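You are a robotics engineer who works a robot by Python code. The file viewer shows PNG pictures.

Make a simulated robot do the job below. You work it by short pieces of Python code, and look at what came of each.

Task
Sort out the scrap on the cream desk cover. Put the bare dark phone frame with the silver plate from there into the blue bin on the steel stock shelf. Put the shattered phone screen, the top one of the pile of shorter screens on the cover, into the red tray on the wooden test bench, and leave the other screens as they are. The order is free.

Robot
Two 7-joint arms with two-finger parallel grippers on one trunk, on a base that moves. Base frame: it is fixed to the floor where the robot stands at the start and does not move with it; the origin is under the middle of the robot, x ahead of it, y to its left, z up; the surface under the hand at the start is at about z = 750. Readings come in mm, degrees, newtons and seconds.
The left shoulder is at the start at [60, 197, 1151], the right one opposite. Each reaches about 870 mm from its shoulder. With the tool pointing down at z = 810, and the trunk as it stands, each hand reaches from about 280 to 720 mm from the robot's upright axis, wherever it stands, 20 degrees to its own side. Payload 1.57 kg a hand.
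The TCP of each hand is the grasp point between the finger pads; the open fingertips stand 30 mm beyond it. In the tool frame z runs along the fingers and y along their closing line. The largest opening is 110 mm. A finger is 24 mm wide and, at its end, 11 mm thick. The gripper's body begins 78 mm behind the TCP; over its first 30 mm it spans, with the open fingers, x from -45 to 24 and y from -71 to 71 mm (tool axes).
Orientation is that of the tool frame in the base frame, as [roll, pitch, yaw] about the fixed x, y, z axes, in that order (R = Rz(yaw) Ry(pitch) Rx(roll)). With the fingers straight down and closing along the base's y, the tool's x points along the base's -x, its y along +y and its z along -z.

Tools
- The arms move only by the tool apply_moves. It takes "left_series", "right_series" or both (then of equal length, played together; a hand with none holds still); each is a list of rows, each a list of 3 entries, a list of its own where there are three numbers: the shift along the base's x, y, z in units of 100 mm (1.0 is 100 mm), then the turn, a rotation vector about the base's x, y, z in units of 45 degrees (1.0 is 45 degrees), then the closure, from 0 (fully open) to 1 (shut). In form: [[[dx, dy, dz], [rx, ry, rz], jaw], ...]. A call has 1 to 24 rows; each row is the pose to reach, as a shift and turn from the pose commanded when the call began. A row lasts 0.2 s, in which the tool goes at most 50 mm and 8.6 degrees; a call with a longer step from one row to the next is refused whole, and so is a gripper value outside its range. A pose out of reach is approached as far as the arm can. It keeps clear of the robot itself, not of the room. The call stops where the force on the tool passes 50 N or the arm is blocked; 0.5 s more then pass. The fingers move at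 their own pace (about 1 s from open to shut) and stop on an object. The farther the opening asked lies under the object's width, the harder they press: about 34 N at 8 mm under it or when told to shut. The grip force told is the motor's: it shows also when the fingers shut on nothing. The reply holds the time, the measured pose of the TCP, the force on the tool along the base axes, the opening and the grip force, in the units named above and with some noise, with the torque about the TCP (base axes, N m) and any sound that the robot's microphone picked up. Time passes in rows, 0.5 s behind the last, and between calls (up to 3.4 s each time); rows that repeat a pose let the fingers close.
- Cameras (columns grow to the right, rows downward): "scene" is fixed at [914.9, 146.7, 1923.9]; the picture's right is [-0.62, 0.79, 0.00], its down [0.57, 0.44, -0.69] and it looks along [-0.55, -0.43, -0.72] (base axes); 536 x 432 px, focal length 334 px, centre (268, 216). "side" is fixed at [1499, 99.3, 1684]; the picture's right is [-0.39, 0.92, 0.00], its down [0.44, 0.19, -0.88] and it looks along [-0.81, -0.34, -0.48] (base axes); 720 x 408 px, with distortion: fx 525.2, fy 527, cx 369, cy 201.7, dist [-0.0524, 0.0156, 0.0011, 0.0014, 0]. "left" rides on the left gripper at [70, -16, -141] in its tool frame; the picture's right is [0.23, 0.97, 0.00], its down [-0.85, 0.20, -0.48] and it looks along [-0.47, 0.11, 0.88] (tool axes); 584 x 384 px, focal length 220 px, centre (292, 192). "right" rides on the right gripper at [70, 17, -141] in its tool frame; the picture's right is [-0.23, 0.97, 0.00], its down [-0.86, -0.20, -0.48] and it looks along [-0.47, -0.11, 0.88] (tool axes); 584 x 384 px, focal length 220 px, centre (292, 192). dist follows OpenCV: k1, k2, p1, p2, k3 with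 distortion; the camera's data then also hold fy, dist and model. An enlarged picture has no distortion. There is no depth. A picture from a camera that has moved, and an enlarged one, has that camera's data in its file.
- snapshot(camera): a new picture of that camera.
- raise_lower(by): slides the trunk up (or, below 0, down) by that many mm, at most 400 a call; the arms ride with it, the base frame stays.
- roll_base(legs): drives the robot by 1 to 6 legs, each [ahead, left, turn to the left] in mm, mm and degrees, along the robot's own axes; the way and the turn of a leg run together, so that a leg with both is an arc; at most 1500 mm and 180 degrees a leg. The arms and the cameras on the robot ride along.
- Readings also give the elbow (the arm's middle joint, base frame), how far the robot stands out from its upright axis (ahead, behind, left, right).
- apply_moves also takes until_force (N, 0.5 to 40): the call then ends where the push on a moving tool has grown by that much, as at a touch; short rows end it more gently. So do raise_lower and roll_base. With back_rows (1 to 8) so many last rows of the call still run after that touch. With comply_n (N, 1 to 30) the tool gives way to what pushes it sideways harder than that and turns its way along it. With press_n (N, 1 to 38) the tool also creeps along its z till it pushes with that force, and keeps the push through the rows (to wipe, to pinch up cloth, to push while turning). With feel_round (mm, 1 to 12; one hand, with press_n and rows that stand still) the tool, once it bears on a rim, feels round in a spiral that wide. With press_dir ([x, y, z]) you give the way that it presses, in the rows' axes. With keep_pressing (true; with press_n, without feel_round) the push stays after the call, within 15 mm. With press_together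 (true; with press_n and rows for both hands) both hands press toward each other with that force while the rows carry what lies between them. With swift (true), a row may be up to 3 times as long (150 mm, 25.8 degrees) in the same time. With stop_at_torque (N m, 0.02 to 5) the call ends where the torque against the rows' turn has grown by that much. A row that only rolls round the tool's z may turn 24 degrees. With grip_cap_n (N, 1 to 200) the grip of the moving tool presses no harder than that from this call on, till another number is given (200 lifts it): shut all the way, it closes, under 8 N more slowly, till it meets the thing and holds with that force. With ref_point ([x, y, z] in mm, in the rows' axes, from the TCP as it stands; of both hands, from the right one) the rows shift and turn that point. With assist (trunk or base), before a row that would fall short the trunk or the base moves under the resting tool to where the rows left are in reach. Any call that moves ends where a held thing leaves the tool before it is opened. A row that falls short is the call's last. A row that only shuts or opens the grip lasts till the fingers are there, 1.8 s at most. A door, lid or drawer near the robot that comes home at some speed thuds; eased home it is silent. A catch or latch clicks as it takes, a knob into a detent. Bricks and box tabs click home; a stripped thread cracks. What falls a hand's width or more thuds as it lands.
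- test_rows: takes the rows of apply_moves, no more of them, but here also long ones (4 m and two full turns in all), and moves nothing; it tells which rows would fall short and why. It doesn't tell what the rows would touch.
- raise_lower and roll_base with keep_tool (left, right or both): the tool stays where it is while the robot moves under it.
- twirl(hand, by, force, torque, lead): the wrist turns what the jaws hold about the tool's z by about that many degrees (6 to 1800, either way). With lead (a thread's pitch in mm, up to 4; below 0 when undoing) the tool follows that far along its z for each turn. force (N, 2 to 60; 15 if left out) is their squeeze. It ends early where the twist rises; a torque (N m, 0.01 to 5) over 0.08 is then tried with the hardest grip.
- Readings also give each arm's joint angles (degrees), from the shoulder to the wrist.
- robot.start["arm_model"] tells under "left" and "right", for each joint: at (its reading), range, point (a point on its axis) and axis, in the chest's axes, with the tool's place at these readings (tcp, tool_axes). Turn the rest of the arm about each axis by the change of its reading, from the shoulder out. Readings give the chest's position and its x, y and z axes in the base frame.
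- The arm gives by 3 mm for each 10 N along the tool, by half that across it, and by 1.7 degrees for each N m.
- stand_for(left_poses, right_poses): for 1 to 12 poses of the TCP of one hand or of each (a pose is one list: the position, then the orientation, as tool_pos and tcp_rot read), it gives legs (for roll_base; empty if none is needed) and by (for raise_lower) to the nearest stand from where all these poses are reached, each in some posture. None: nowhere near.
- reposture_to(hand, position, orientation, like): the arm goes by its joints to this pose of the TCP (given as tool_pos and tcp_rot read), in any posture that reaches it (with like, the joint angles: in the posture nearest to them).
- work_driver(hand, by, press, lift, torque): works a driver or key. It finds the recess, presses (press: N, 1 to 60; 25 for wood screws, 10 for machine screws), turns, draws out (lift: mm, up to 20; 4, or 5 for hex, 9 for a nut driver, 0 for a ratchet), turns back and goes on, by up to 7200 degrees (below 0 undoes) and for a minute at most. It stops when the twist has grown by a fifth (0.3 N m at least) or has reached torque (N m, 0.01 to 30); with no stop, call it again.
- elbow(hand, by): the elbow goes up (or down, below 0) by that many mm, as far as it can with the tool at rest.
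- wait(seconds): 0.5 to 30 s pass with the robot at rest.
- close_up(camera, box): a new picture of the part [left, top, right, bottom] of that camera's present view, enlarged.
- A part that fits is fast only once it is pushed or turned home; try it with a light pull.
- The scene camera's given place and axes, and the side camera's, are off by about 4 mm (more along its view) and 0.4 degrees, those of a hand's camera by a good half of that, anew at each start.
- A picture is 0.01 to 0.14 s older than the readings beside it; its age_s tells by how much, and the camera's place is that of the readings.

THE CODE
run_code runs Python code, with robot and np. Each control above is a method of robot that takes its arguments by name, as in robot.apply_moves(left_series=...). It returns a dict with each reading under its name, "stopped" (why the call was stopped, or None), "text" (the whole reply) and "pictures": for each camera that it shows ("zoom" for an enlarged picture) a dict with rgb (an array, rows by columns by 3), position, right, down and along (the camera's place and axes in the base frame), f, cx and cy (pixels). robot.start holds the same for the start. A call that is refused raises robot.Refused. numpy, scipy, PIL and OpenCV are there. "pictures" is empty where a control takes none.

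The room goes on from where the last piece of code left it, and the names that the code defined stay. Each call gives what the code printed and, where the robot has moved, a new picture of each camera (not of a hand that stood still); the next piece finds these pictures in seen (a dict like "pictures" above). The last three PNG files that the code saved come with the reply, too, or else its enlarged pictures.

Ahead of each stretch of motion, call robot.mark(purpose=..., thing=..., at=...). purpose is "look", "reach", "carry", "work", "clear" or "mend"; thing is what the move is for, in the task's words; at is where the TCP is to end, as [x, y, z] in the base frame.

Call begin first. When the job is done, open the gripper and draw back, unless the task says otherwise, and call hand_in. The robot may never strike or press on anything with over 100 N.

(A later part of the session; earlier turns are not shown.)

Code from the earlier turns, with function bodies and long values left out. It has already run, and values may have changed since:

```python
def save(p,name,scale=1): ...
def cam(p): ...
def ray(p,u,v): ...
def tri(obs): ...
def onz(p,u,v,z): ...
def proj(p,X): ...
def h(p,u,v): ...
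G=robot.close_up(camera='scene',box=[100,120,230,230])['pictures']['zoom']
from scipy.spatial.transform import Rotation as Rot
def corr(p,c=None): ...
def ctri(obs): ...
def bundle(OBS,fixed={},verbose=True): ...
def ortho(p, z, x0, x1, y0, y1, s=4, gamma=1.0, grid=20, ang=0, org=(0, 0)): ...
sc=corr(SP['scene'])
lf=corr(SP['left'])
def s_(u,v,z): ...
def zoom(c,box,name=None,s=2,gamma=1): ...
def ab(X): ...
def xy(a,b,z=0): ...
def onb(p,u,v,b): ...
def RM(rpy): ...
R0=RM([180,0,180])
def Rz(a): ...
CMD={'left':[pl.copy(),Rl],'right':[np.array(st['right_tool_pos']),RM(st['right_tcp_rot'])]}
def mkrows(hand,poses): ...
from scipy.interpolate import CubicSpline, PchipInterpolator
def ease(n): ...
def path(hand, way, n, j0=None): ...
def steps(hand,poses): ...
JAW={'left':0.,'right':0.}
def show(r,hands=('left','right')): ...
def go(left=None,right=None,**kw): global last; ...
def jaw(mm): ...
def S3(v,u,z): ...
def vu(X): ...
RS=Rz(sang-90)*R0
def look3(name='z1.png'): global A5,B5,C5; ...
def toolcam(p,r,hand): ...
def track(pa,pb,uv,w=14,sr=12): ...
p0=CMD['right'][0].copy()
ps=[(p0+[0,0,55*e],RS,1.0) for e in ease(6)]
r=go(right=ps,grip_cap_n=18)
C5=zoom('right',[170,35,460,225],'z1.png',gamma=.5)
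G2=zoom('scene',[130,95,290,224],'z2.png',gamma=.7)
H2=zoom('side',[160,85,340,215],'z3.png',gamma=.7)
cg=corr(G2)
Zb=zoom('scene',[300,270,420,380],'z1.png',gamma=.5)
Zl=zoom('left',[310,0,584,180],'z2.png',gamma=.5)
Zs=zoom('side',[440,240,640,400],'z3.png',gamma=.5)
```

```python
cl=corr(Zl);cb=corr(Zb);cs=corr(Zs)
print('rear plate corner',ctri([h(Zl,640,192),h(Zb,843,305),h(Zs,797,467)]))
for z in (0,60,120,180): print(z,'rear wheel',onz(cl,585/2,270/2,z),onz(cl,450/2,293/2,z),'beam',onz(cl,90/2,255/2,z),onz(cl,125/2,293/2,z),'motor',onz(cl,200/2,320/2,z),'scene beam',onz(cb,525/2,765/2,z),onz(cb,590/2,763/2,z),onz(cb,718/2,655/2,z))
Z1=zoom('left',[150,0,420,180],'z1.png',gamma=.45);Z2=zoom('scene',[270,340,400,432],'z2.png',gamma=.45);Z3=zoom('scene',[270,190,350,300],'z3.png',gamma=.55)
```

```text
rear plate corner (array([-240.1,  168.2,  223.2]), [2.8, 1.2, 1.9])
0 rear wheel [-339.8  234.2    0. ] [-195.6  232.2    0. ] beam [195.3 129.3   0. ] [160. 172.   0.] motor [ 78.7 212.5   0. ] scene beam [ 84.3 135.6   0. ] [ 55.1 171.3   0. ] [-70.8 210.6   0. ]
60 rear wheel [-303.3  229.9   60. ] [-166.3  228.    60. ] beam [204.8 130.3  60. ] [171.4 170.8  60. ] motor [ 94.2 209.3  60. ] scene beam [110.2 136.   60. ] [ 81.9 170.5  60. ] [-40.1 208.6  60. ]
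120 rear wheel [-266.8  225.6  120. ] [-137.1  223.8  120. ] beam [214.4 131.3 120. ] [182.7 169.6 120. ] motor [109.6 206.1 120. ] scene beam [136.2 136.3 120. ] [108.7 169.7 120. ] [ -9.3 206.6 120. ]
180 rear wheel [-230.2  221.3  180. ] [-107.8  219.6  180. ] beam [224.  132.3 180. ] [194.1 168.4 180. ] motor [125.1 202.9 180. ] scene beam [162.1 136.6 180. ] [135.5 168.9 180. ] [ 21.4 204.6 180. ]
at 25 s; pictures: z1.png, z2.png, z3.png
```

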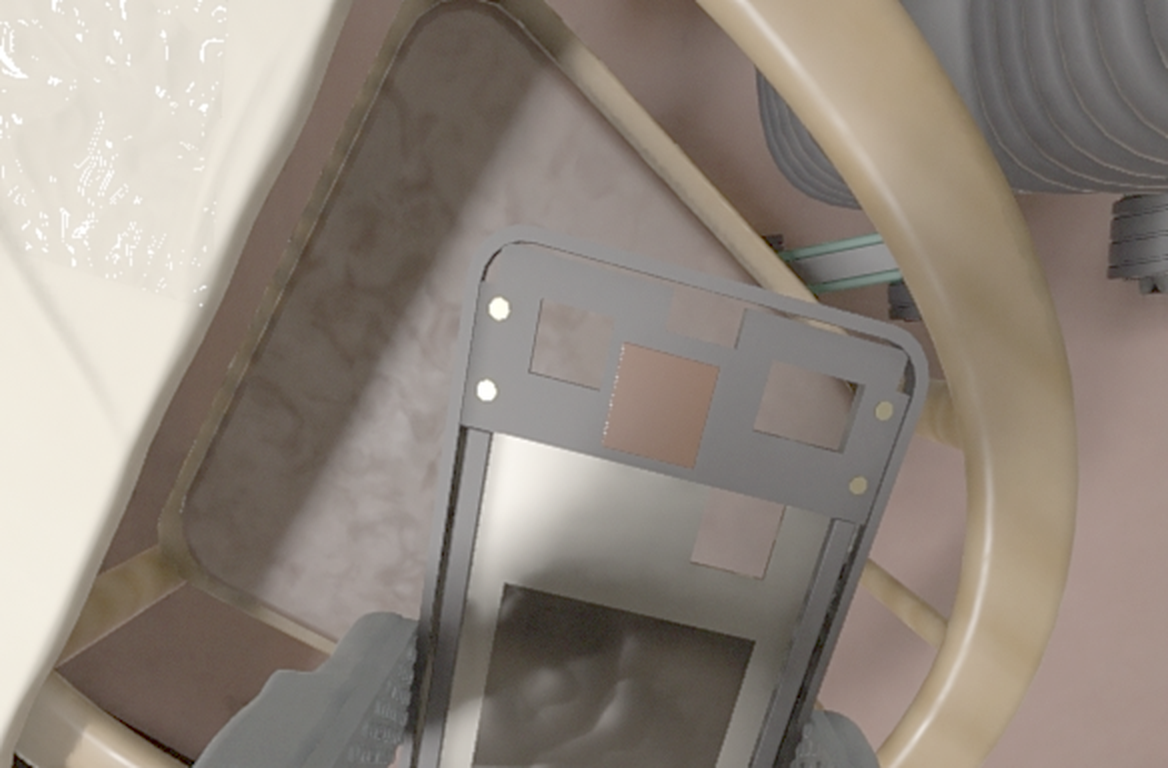

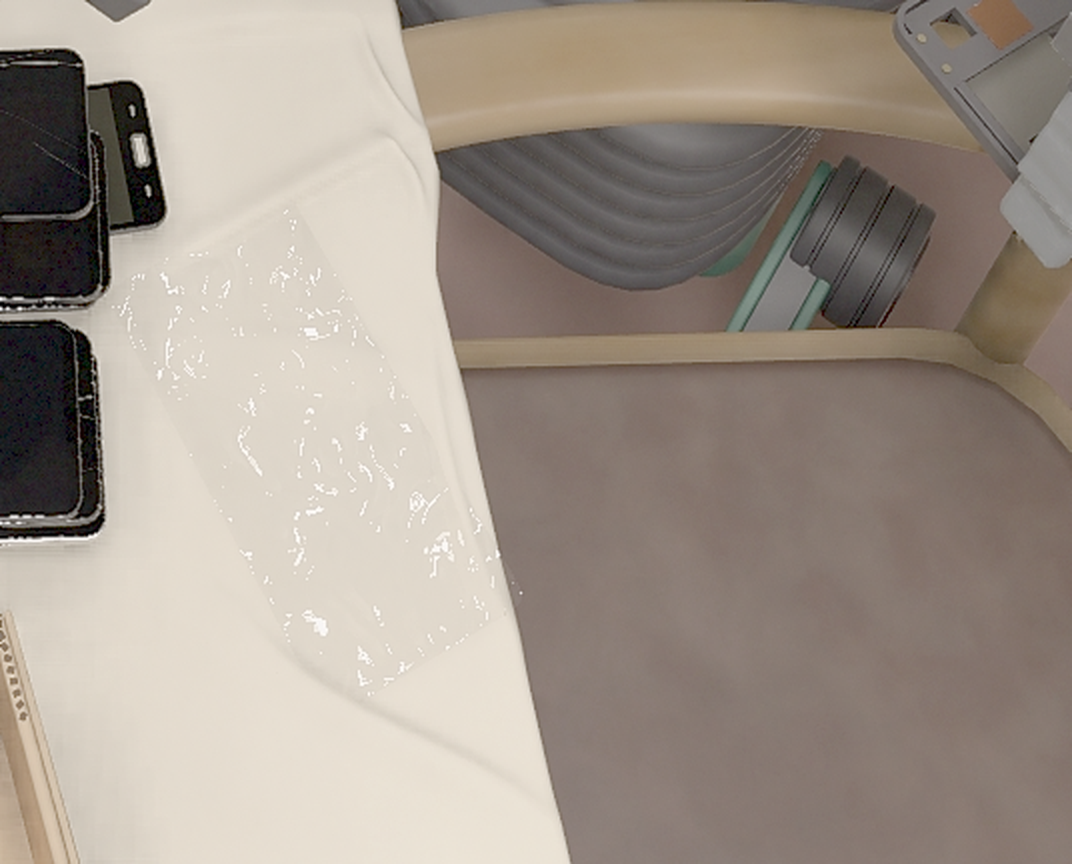

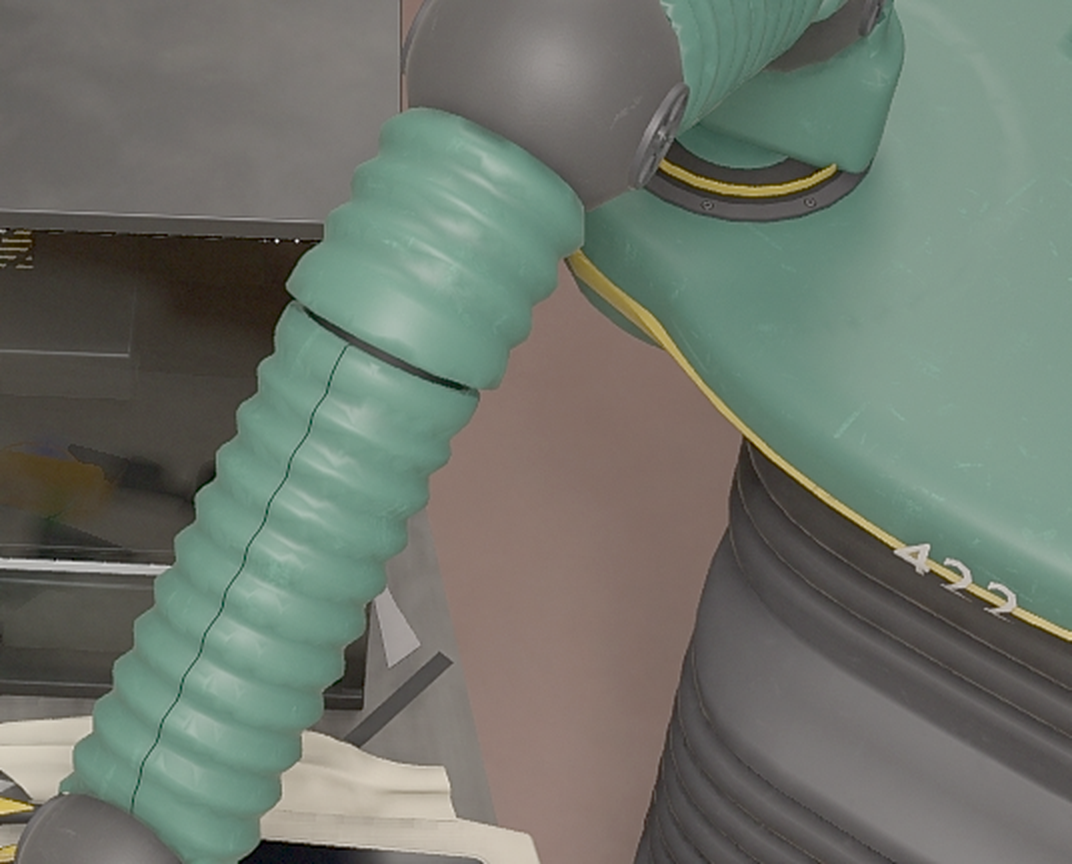

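```python
X,rr=ctri([h(Z2,997,358),h(Zs,915,718)]);print('post near',X,ab(X),rr)
zs=X[2]
for u,v in ((1000,28),(1085,315),(760,172),(915,425),(1040,45),(1100,290)): print((u,v),onz(lf,u/2.5,v/2.5,zs),ab(onz(lf,u/2.5,v/2.5,zs)))
c1=corr(Z1)
for u,v in ((440,-5),(520,5),(160,540),(170,570),(800,280)): print((u,v),onz(c1,u/2,v/2,zs),ab(onz(c1,u/2,v/2,zs)))
print('left cam',c1['position'],ab(c1['position']))
Z4=zoom('side',[540,300,720,408],'z1.png',gamma=.45)
Z5=zoom('left',[300,20,450,140],'z2.png',gamma=.4)
Z6=zoom('scene',[380,330,500,432],'z3.png',gamma=.45)
```

```text
post near [192.7 251.2 420. ] [-41.4 313.9 420. ] [2.7, 2.7]
(1000, 28) [185.3 246.9 420. ] [-43.5 305.6 420. ]
(1085, 315) [461.6 519.9 420. ] [-41.2 694.1 420. ]
(760, 172) [393.3   8.9 420. ] [271.8 284.4 420. ]
(915, 425) [681.9 343.9 420. ] [239.  725.4 420. ]
(1040, 45) [189.  300.6 420. ] [-78.9 346.3 420. ]
(1100, 290) [425.  522.3 420. ] [-68.8 669.8 420. ]
(440, -5) [463.3 -41.3 420. ] [356.8 298.4 420. ]
(520, 5) [414.5 -28.  420. ] [312.9 273.2 420. ]
(160, 540) [771.1 249.3 420. ] [368.9 721.5 420. ]
(170, 570) [772.5 273.4 420. ] [352.9 739.6 420. ]
(800, 280) [250.1 153.6 420. ] [ 68.3 285.4 420. ]
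left cam [ 385.7  148.7 1192. ] [ 167.6  377.9 1192. ]
at 25 s; pictures: z1.png, z2.png, z3.png
```

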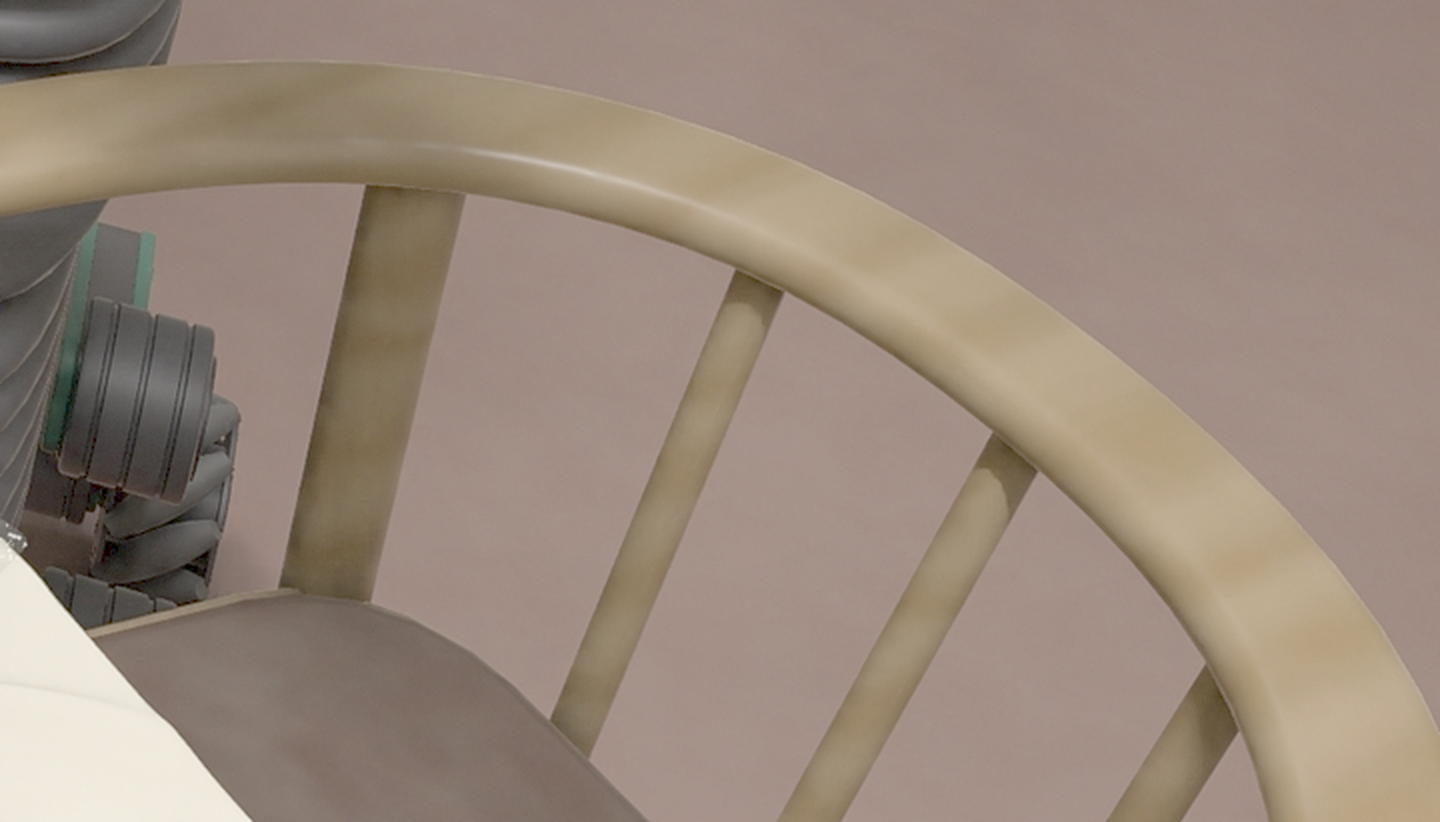

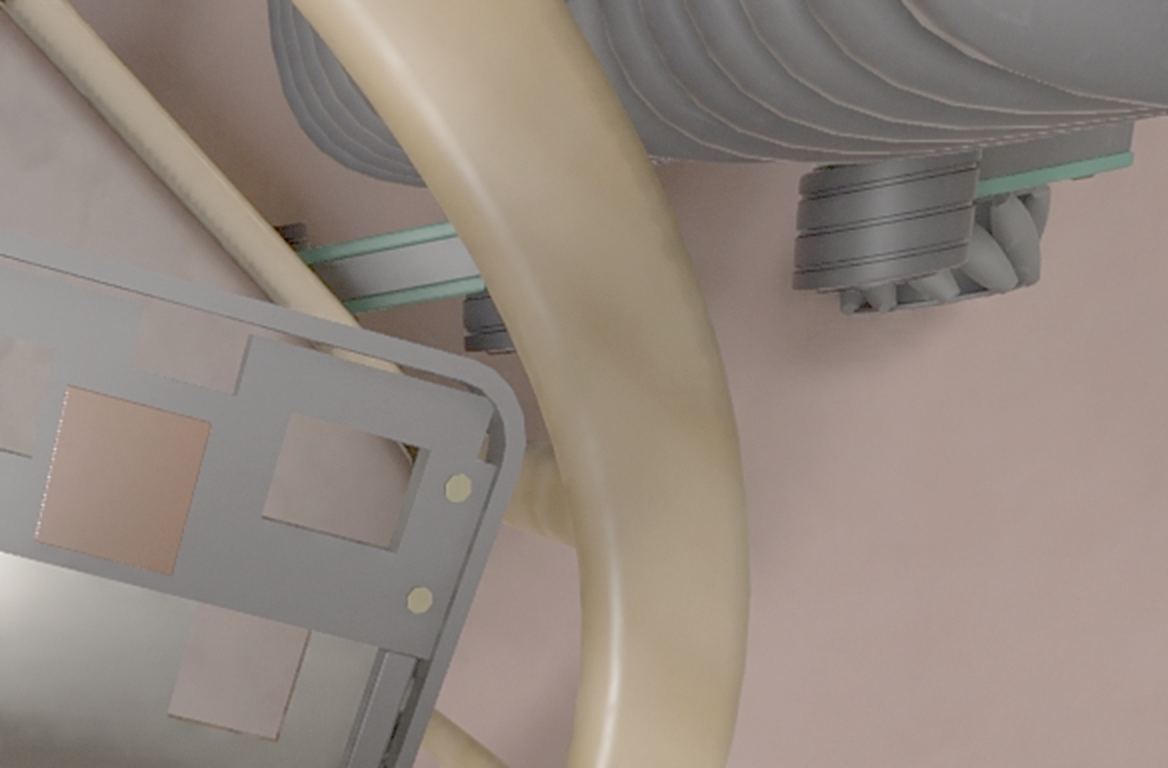

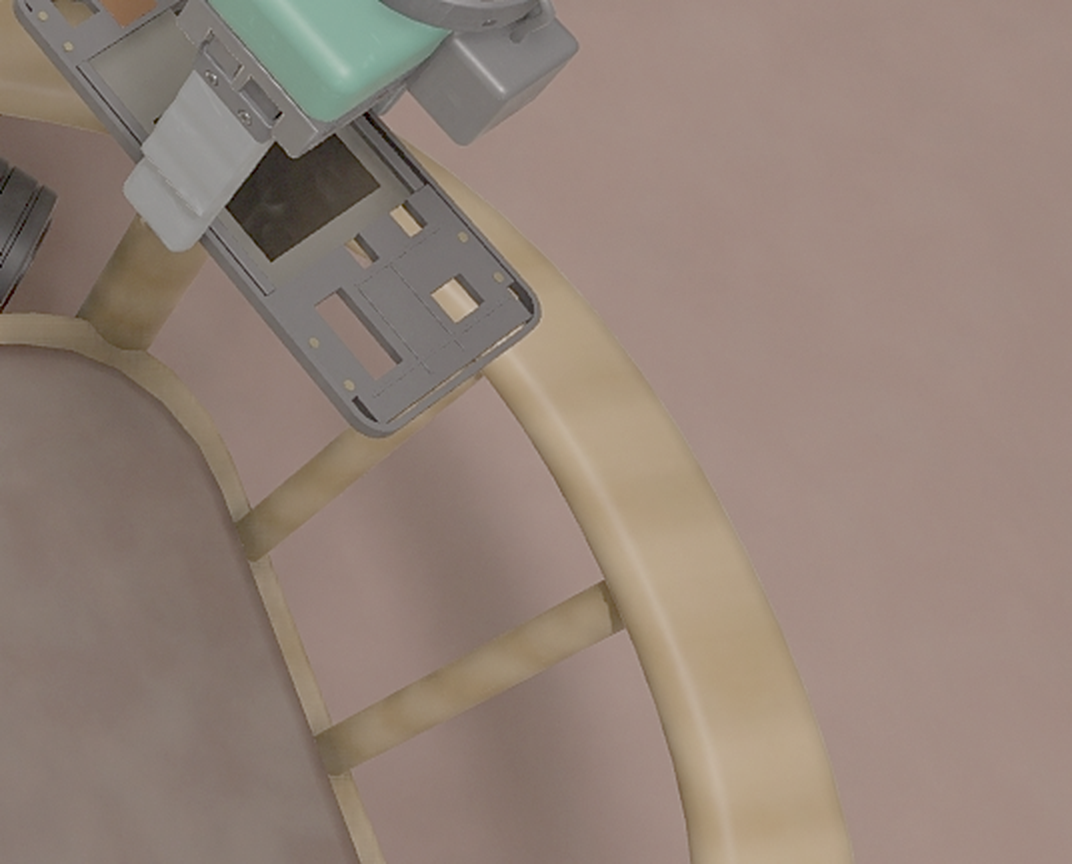

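```python
n=24
pr=path('right',[(.22,np.array([555,-175,1050.]),Rz(-53)*R0,1),(.44,np.array([492,-245,1200.]),Rz(-60)*R0,1),(.72,np.array([352,-432,1218.]),Rz(-76)*R0,1),(1,np.array([150,-550,1218.]),Rz(-90)*R0,1)],n)
print(steps('right',pr))
for p,_,_ in pr[6:16]: print(p, round((p[0]-475)*.82+(p[1]+534)*.573))
t=robot.test_rows(right_series=mkrows('right',pr));print(t['text'])
```

```text
(np.float64(56.98422384412075), np.float64(3.842887672300333))
[ 557.3 -172.9 1038.9] 274
[ 547.5 -182.3 1082.1] 261
[ 532.9 -197.9 1131.4] 240
[ 514.3 -219.  1175.5] 213
[ 492.8 -244.  1199.7] 181
[ 468.1 -277.6 1206.6] 141
[ 439.  -321.8 1212. ] 92
[ 406.9 -368.8 1215.7] 39
[ 373.3 -410.8 1217.7] -13
[ 339.5 -442.6 1218. ] -59
every row is in reach
at 25 s; pictures: scene, side
```

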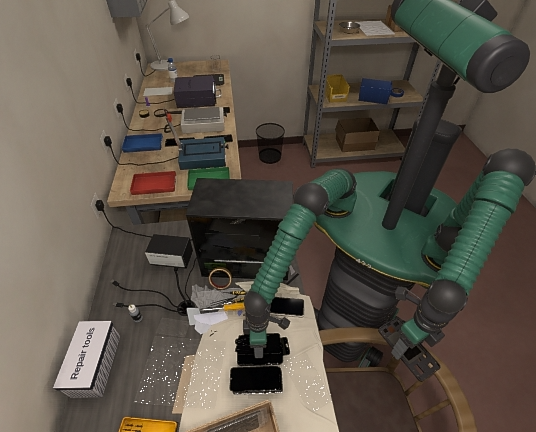

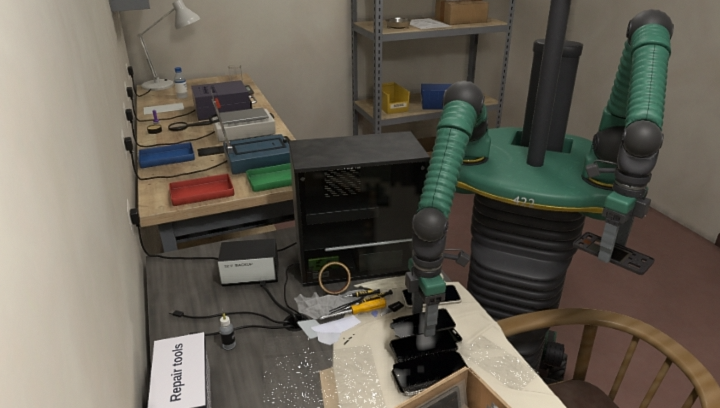

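```python
def flow(hand,way,n,ramp=4):
    # way: (pos, rot, jaw); even pace along a smooth curve, with soft start and end
    p0,r0=CMD[hand]
    Pp=np.array([p0]+[w[0] for w in way],float);RV=np.array([np.zeros(3)]+[(w[1]*r0.inv()).as_rotvec() for w in way]);Jj=[JAW[hand]]+[w[2] for w in way]
    seg=np.maximum(np.linalg.norm(np.diff(Pp,axis=0),axis=1),np.degrees(np.linalg.norm(np.diff(RV,axis=0),axis=1))*50/8.6)
    s=np.r_[0,np.cumsum(seg)];fp=PchipInterpolator(s,Pp);fr=PchipInterpolator(s,RV)
    ss=np.linspace(0,s[-1],600)
    L=np.r_[0,np.cumsum(np.maximum(np.linalg.norm(np.diff(fp(ss),axis=0),axis=1),np.degrees(np.linalg.norm(np.diff(fr(ss),axis=0),axis=1))*50/8.6))]
    i=np.arange(n)+.5;w=np.minimum(1,np.minimum(i,n-i)/ramp);e=np.cumsum(w)/w.sum()
    q=np.interp(e*L[-1],L,ss)
    return [(fp(x),Rot.from_rotvec(fr(x))*r0,float(np.interp(x,s,Jj))) for x in q]
pr=flow('right',[(np.array([550,-180,1060.]),Rz(-54)*R0,1),(np.array([485,-255,1195.]),Rz(-62)*R0,1),(np.array([345,-420,1218.]),Rz(-76)*R0,1),(np.array([150,-550,1218.]),Rz(-90)*R0,1)],24)
print(steps('right',pr))
for p,_,_ in pr[8:16]: print(p, round((p[0]-475)*.82+(p[1]+534)*.573))
r=go(right=pr)
Rr=robot.snapshot(camera='right')['pictures']['right'];Rr['cam']='right';save(dict(rgb=255*(np.asarray(Rr['rgb'])/255.)**.7),'z1.png',2.5)
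A6=zoom('scene',[218,328,308,400],'z2.png',gamma=.5)
```

```text
(np.float64(41.492179991552675), np.float64(2.845344085106712))
[ 524.8 -207.9 1137.5] 228
[ 508.6 -227.2 1170.4] 203
[ 486.9 -252.8 1194.1] 171
[ 461.3 -284.2 1203. ] 132
[ 436.2 -316.7 1209.1] 93
[ 410.6 -349.  1213.5] 53
[ 383.8 -380.6 1216.4] 13
[ 355.2 -410.6 1217.9] -28
t 31.2 stopped None base [-3.9, 2.8, 0.1] chest [1.0, -1.7, 1150.0]
left ('tool_pos', [397.7, 220.5, 1049.3]) ('tcp_rot', [179.9, -0.1, -112.7]) ('ft_force', [0.8, -0.4, -0.4]) ('wrist_torque', [-0.01, -0.04, 0.03]) ('finger_gap', 74.0) ('grip_force', 19.0) ('joint angles', [16.5, 7.0, 13.2, 121.0, -1.9, 52.3, 65.0]) ('elbow', [131.1, 210.1, 1453.4])
right ('tool_pos', [150.1, -550.0, 1219.1]) ('tcp_rot', [-180.0, -0.2, 90.2]) ('ft_force', [-0.6, 0.7, -0.4]) ('wrist_torque', [0.01, 0.03, -0.01]) ('finger_gap', 66.7) ('grip_force', 16.4) ('joint angles', [33.9, 4.2, -44.5, 92.7, 3.0, 84.3, 11.1]) ('elbow', [88.1, -246.4, 1458.0])
  > right joints allow a turn about the tool's z of: [160.0, -180.0]
  > stands out: [460.0, 325.0, 300.0, 596.0]
at 31 s; pictures: scene, right, side, z1.png, z2.png
```

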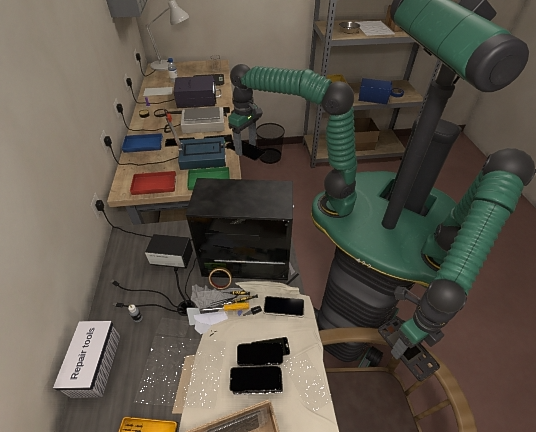

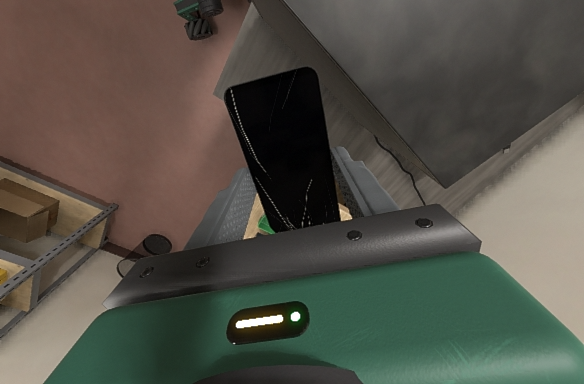

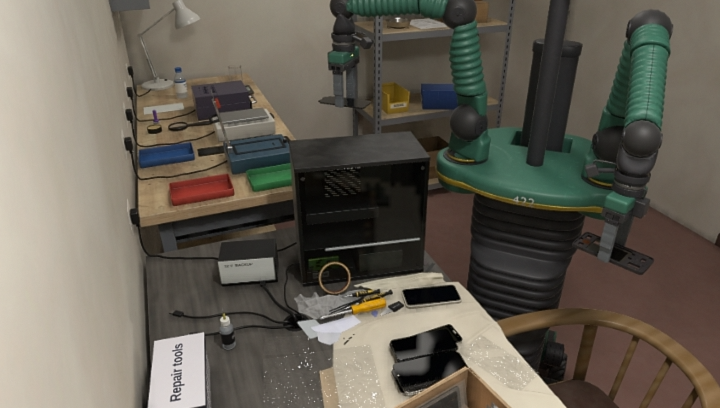

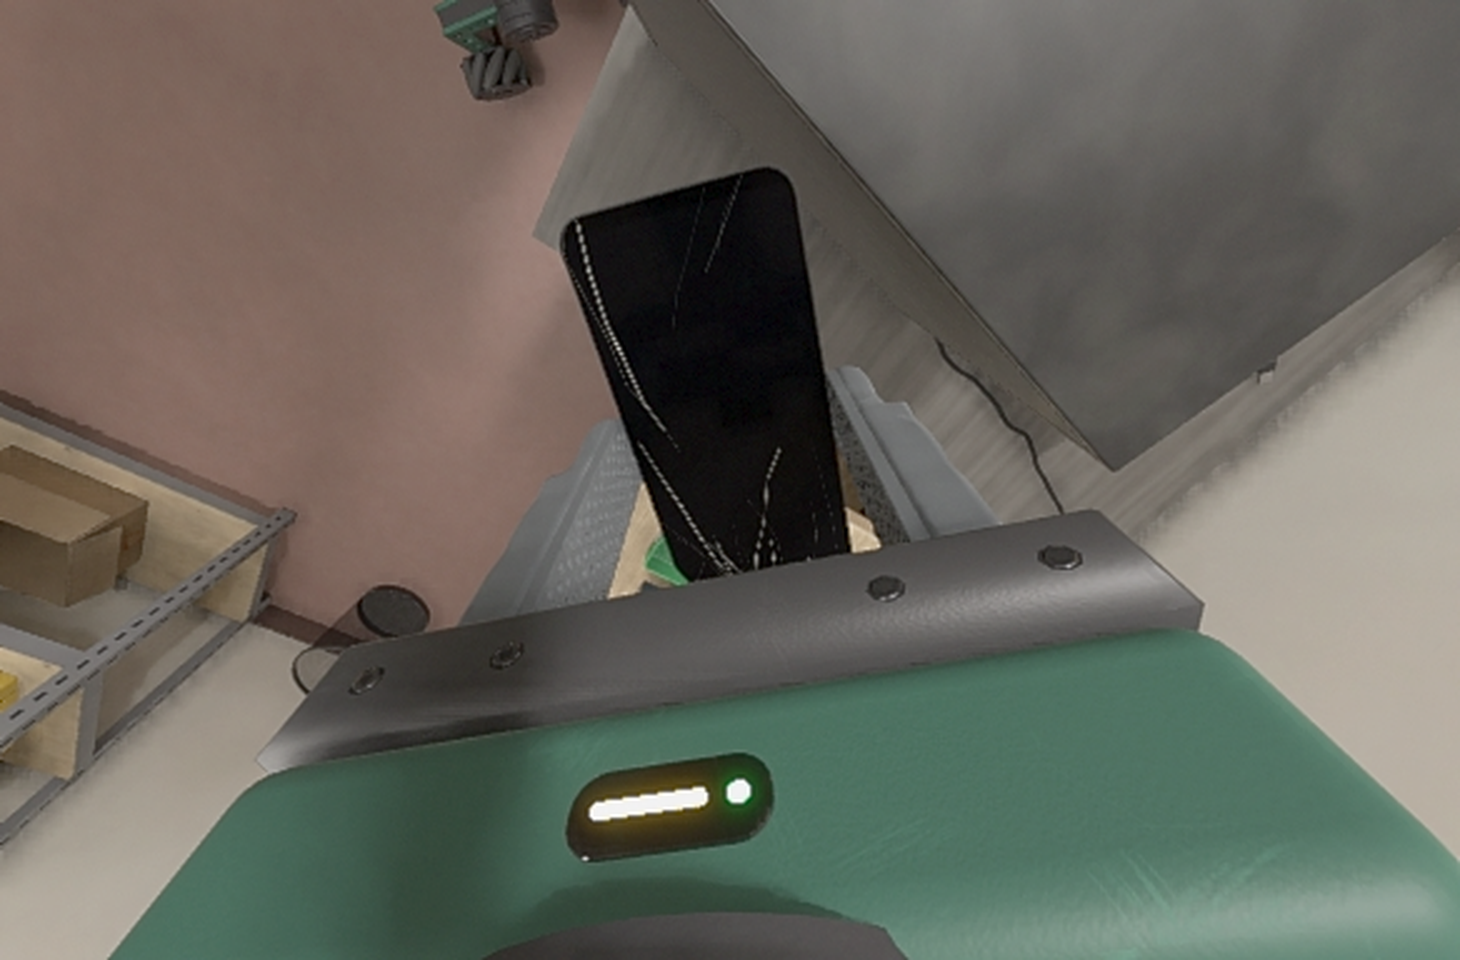

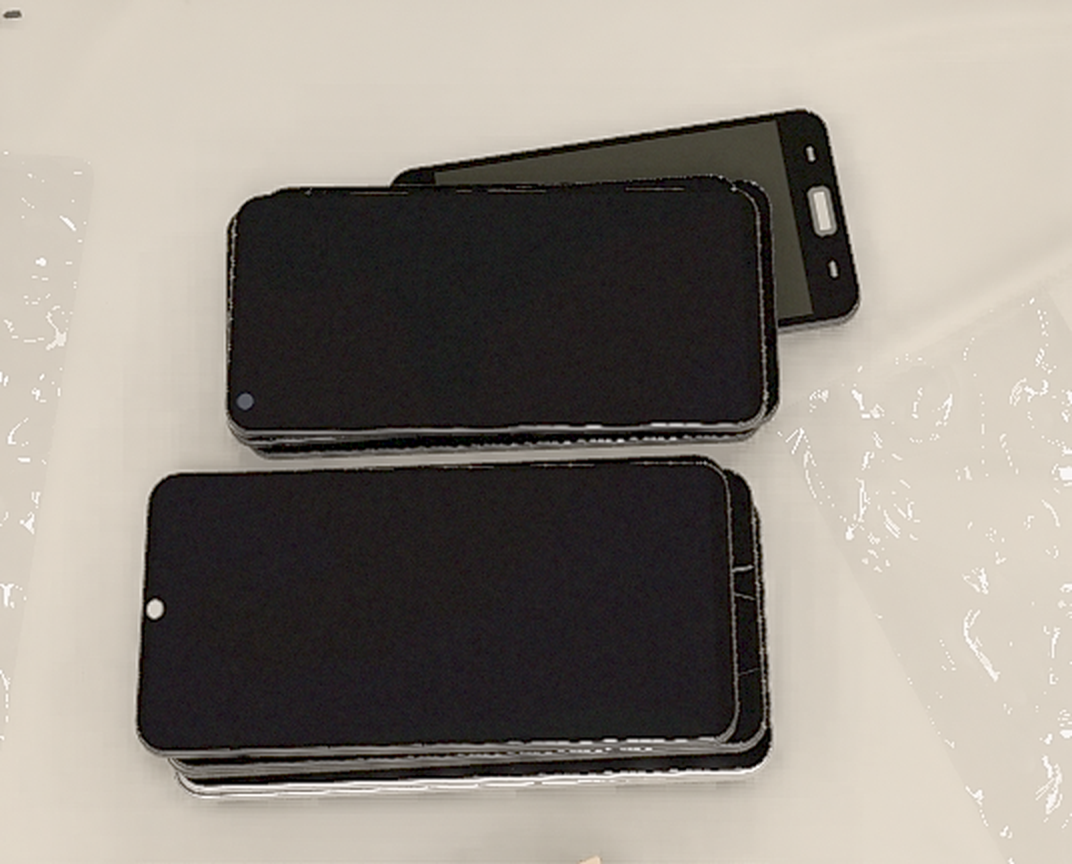

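```python
cr=corr(Rr)
print('desk corner',ab(onz(cr,534/2.5,236/2.5,750)),ab(onz(cr,628/2.5,10/2.5,750)))
print('wheel',onz(cr,462/2.5,75/2.5,75),onz(cr,472/2.5,98/2.5,100),onz(cr,530/2.5,88/2.5,100))
print('shelf foot',ab(onz(cr,293/2.5,516/2.5,0)),ab(onz(cr,0,405/2.5,120)))
def leg(frm,to):
    # poses (x,y,heading); constant twist
    th=np.radians(to[2]-frm[2]);d=np.array([to[0]-frm[0],to[1]-frm[1],0.])
    k=1 if abs(th)<1e-6 else (th/2)/np.sin(th/2)
    v=Rz(-frm[2]-np.degrees(th)/2).apply(d)*k
    return [round(float(v[0]),1),round(float(v[1]),1),round(float(np.degrees(th)),1)]
def simleg(frm,l,n=20):
    p=np.array([frm[0],frm[1],0.]);out=[]
    for i in range(n):
        p=p+Rz(frm[2]+l[2]*(i+.5)/n).apply([l[0]/n,l[1]/n,0]);out.append((p[0],p[1],frm[2]+l[2]*(i+1)/n))
    return out
def PB(a,b,hd): q=xy(a,b);return (q[0],q[1],hd)
b0=tuple(last['robot x, y, heading']);b1=(b0[0]-160,b0[1]-100,b0[2]);b2=PB(-10,-700,45)
legs=[leg(b0,b1),leg(b1,b2)];print(legs)
for q in simleg(b0,legs[0],3)+simleg(b1,legs[1],10):
    print(ab([q[0],q[1],0])[:2],round(q[2]),*[ab(Rz(q[2]).apply([x,y,0])+[q[0],q[1],0])[:2] for x,y in ((300,-235),(300,235),(60,-290),(150,-550))])
```

```text
desk corner [ 312.3 -369.4  750. ] [ 311.5 -158.5  750. ]
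wheel [-292.  -192.7   75. ] [-280.6 -235.1  100. ] [-167.4 -245.   100. ]
shelf foot [ -167.  -1627.1     0. ] [ -771.1 -1548.1   120. ]
[[-160.2, -99.7, 0.0], [-474.2, -237.2, 44.9]]
[-18.9 -62.1] 0 [359.3 -15.4] [ 26.4 316.3] [ 228.9 -224.3] [ 476.6 -344. ]
[ -33.  -123.3] 0 [345.2 -76.7] [ 12.3 255. ] [ 214.7 -285.5] [ 462.4 -405.3]
[ -47.2 -184.6] 0 [ 331. -138.] [ -1.9 193.8] [ 200.6 -346.8] [ 448.3 -466.6]
[ -61.9 -235.6] 5 [ 311.6 -159.5] [-46.3 145.2] [ 197.9 -377.9] [ 454.2 -477.9]
[ -72.5 -287.5] 9 [ 293.8 -182.4] [-86.8  93.3] [ 197.5 -409.1] [ 460.9 -488.7]
[ -79.1 -340.1] 14 [ 277.9 -206.7] [-123.1   38.4] [ 199.7 -440.2] [ 468.5 -498.9]
[ -81.5 -393.1] 18 [ 263.9 -232.1] [-155.1  -19.2] [ 204.2 -471. ] [ 476.8 -508.6]
[ -79.7 -446.1] 23 [ 252.  -258.6] [-182.4  -79.1] [ 211.2 -501.4] [ 485.9 -517.5]
[ -73.8 -498.8] 27 [ 242.2 -285.9] [-204.9 -140.9] [ 220.5 -531.1] [ 495.6 -525.7]
[ -63.9 -550.9] 32 [ 234.6 -313.8] [-222.5 -204.4] [ 232.1 -560.1] [ 506.  -533.1]
[ -49.8 -602. ] 36 [ 229.1 -342.3] [-235.1 -269. ] [ 246. -588.] [ 516.8 -539.7]
[ -31.8 -651.9] 41 [ 225.9 -371.2] [-242.6 -334.4] [ 262.  -614.7] [ 528.2 -545.4]
[ -10.  -700.2] 45 [ 225.  -400.2] [-245.  -400.2] [ 280.  -640.2] [ 540.  -550.2]
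at 31 s; pictures: none, as the robot has not moved
```

```python
def sync(r):
    global last
    last=r
    for hd in ('left','right'): CMD[hd]=[np.array(r[hd+'_tool_pos']),RM(r[hd+'_tcp_rot'])]
    show(r)
robot.mark(purpose='carry',thing='shattered phone screen',at=[288,-1020,894])
r=robot.roll_base(legs=legs);sync(r)
q=r['robot x, y, heading'];print(ab([q[0],q[1],0]))
```

```text
t 35.5 stopped None base [-503.5, -491.7, 44.5] chest [-499.2, -487.8, 1149.7]
left ('tool_pos', [-373.0, -50.9, 1048.0]) ('tcp_rot', [179.8, -0.2, -68.1]) ('ft_force', [1.5, -0.4, -1.1]) ('wrist_torque', [-0.03, -0.01, 0.03]) ('finger_gap', 74.0) ('grip_force', 19.3) ('joint angles', [16.6, 7.1, 13.1, 120.9, -1.8, 52.3, 64.9]) ('elbow', [-553.9, -246.7, 1459.0])
right ('tool_pos', [-8.5, -773.2, 1218.8]) ('tcp_rot', [-179.8, 0.0, 134.6]) ('ft_force', [0.7, -0.1, -0.9]) ('wrist_torque', [0.0, 0.02, -0.01]) ('finger_gap', 66.7) ('grip_force', 16.5) ('joint angles', [33.7, 3.8, -44.4, 92.9, 2.7, 84.3, 11.7]) ('elbow', [-270.1, -601.0, 1459.0])
  > stands out: [461.0, 331.0, 307.0, 594.0]
[  -8.3 -703.7    0. ]
at 36 s; pictures: scene, right, left, side
```

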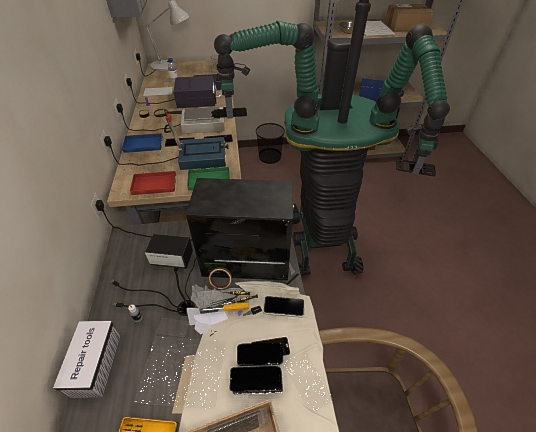

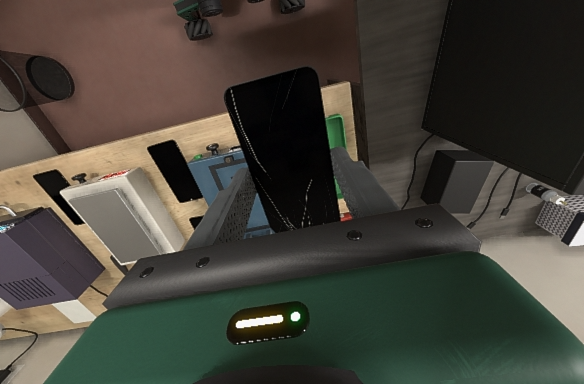

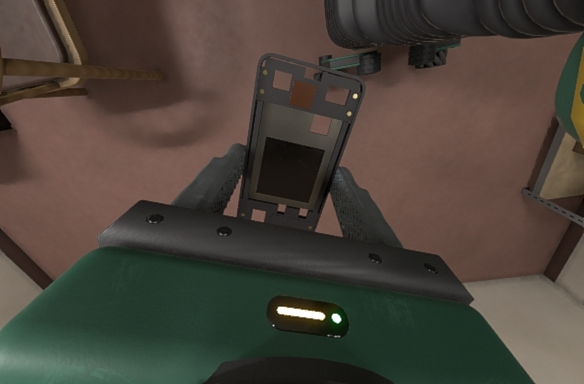

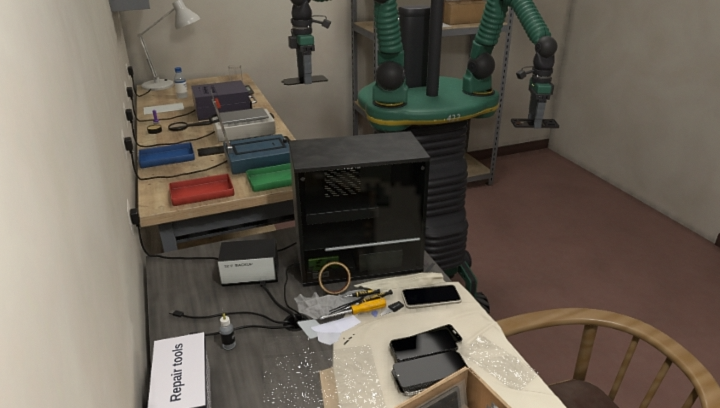

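```python
W=zoom('right',[240,0,400,105],'z1.png',gamma=.45);cw=corr(W)
seen['right']['cam']='right';seen['left']['cam']='left';cr=corr(seen['right']);cl=corr(seen['left'])
print('front wheel R',ab(onz(cr,305,3,75)),ab(onz(cr,300,11,100)))
print('front wheel L',ab(onz(cl,318,75,75)),ab(onz(sc,357,275,40)))
print('desk end',ab(onz(cr,357,5,750)),ab(onz(cr,362,80,750)),'bench corner',ab(onz(cr,350,82,861)),ab(onz(cr,100,146,861)))
print(robot.stand_for(right_poses=[[*xy(922,-517,893).tolist(),180,0,135],[*xy(922,-517,960).tolist(),180,0,135]]))
```

```text
front wheel R [ 217.9 -420.6   75. ] [ 244.8 -450.5  100. ]
front wheel L [-188.2 -428.8   75. ] [-197.7 -405.9   40. ]
desk end [ 380.1 -373.9  750. ] [ 528. -376.  750.] bench corner [ 515.4 -429.4  861. ] [  512.4 -1009.4   861. ]
{'stopped': None, 'text': 'legs: [[0.0, -300.0, 0.0]]\nby: 0.0', 'legs': [[0.0, -300.0, 0.0]], 'by': 0.0, 'pictures': {}}
at 36 s; pictures: scene, side, z1.png
```

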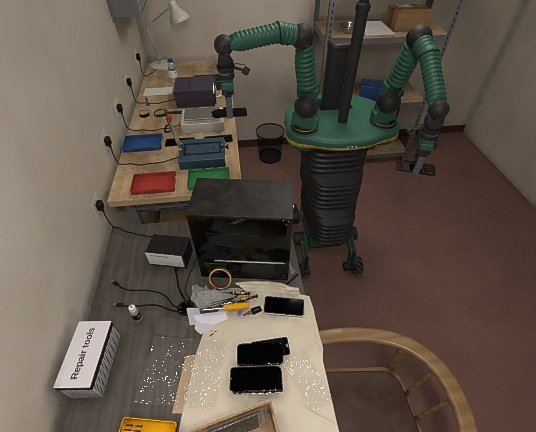

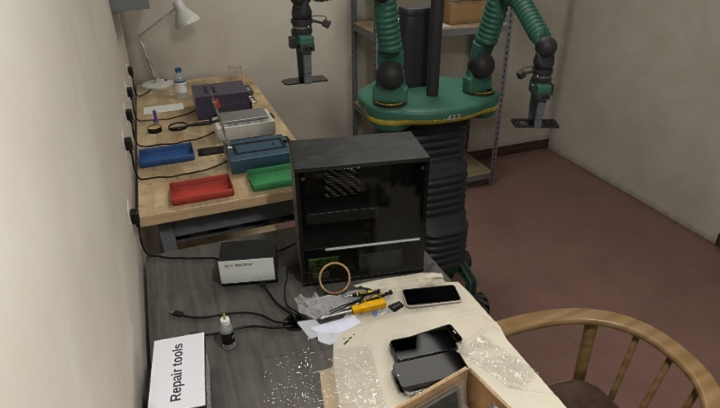

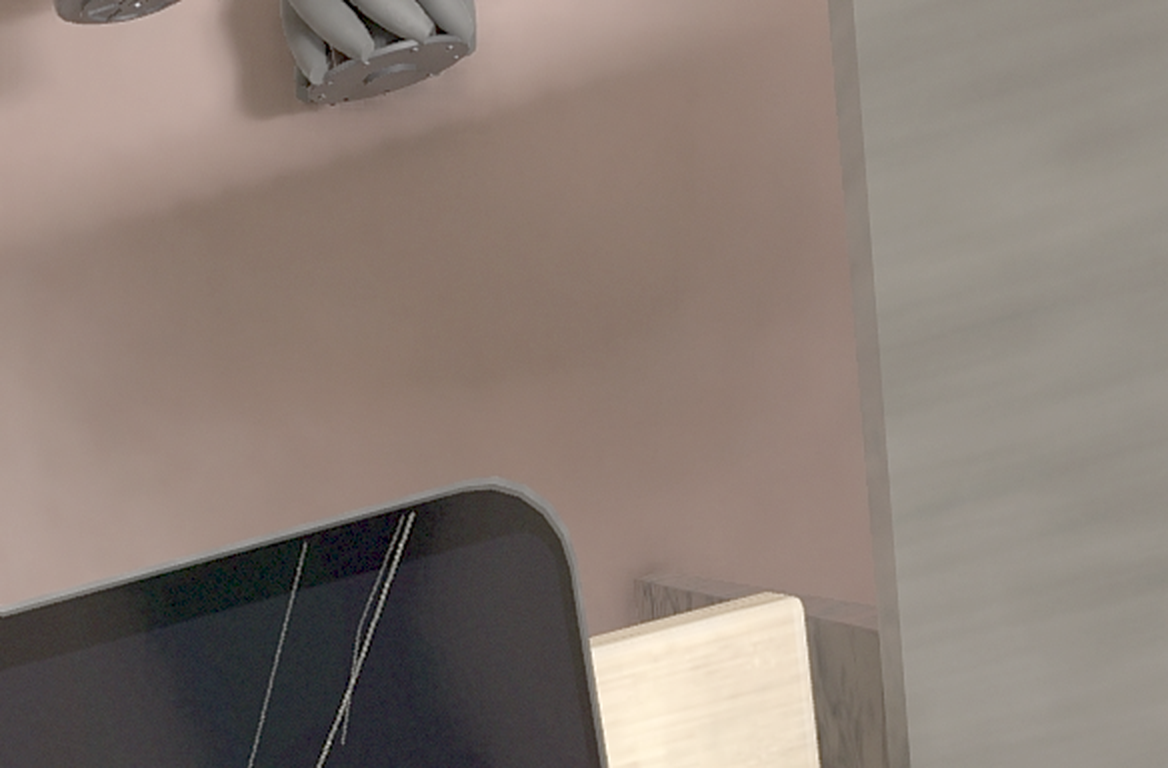

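```python
r=robot.roll_base(legs=[[0,-205,0]]);sync(r)
q=r['robot x, y, heading'];print(ab([q[0],q[1],0]),ab(r['right_tool_pos']))
RT=Rz(-45)*R0
pr=flow('right',[(xy(865,-522,1090),RT,1),(xy(918,-517,985),RT,1),(xy(923,-517,940),RT,1)],13,ramp=3)
print(steps('right',pr))
t=robot.test_rows(right_series=mkrows('right',pr+[(xy(923,-517,890),RT,1)]));print(t['text'])
```

```text
t 37.8 stopped None base [-357.2, -636.1, 44.7] chest [-352.9, -639.6, 1150.1]
left ('tool_pos', [-224.1, -202.6, 1049.9]) ('tcp_rot', [180.0, 0.0, -68.1]) ('ft_force', [0.6, 0.1, -0.5]) ('wrist_torque', [0.0, -0.01, 0.02]) ('finger_gap', 74.0) ('grip_force', 19.0) ('joint angles', [16.4, 7.0, 13.2, 121.0, -1.9, 52.3, 65.1]) ('elbow', [-407.3, -396.1, 1454.8])
right ('tool_pos', [140.1, -924.7, 1218.7]) ('tcp_rot', [-179.9, -0.1, 134.6]) ('ft_force', [1.1, -0.5, -0.6]) ('wrist_torque', [-0.04, 0.01, -0.01]) ('finger_gap', 66.7) ('grip_force', 16.4) ('joint angles', [33.9, 4.1, -44.5, 92.8, 2.9, 84.3, 11.5]) ('elbow', [-121.1, -752.4, 1458.6])
  > stands out: [460.0, 332.0, 295.0, 597.0]
[ 197.2 -702.4    0. ] [ 752.9 -554.8 1218.7]
(np.float64(33.849513023171546), np.float64(0.10365439056547654))
every row is in reach
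at 38 s; pictures: scene, right, left, side
```

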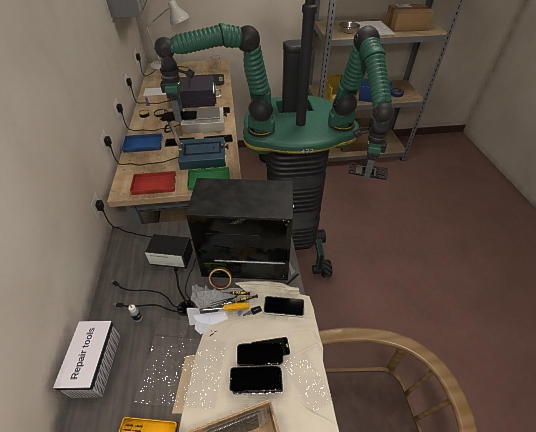

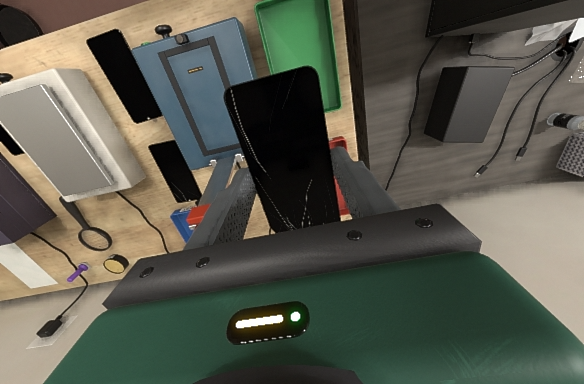

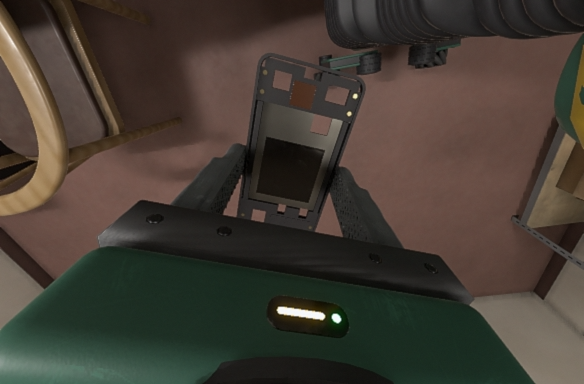

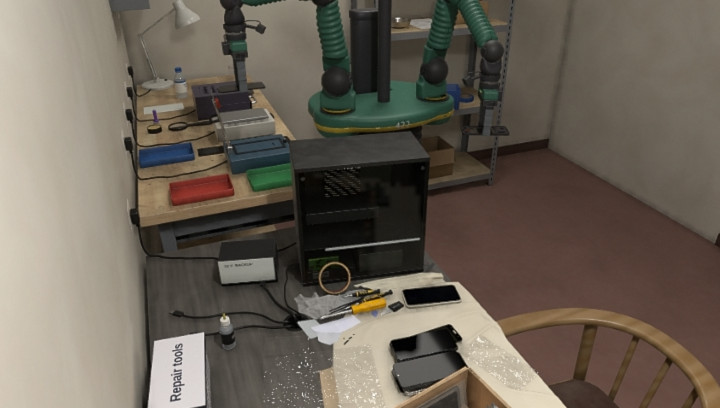

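```python
pr=flow('right',[(xy(860,-520,1095),RT,1),(xy(919,-517,990),RT,1),(xy(925,-517,938),RT,1)],13,ramp=3)
r=go(right=pr);print(ab(r['right_tool_pos']))
G3=zoom('scene',[110,130,200,203],'z1.png',gamma=.7);H3=zoom('side',[140,140,260,210],'z2.png',gamma=.7);I3=zoom('right',[150,20,440,235],'z3.png',gamma=.7)
```

```text
t 40.9 stopped None base [-357.6, -635.7, 44.7] chest [-352.8, -639.2, 1150.1]
left ('tool_pos', [-226.1, -201.7, 1049.7]) ('tcp_rot', [180.0, -0.1, -68.1]) ('ft_force', [-0.2, 0.3, -0.9]) ('wrist_torque', [-0.03, 0.01, 0.0]) ('finger_gap', 74.0) ('grip_force', 19.1) ('joint angles', [16.6, 7.0, 13.1, 121.1, -1.8, 52.2, 64.7]) ('elbow', [-407.3, -396.1, 1454.8])
right ('tool_pos', [284.3, -1019.9, 937.5]) ('tcp_rot', [179.9, 0.1, 135.0]) ('ft_force', [0.2, -1.0, -0.7]) ('wrist_torque', [0.02, -0.01, 0.01]) ('finger_gap', 66.7) ('grip_force', 16.3) ('joint angles', [57.9, 53.9, -32.3, 74.1, 30.1, 60.1, -4.7]) ('elbow', [84.8, -816.7, 1310.9])
  > right joints allow a turn about the tool's z of: [190.0, -210.0]
  > stands out: [460.0, 332.0, 295.0, 767.0]
[ 922.2 -520.1  937.5]
at 41 s; pictures: scene, right, side, z1.png, z2.png, z3.png
```

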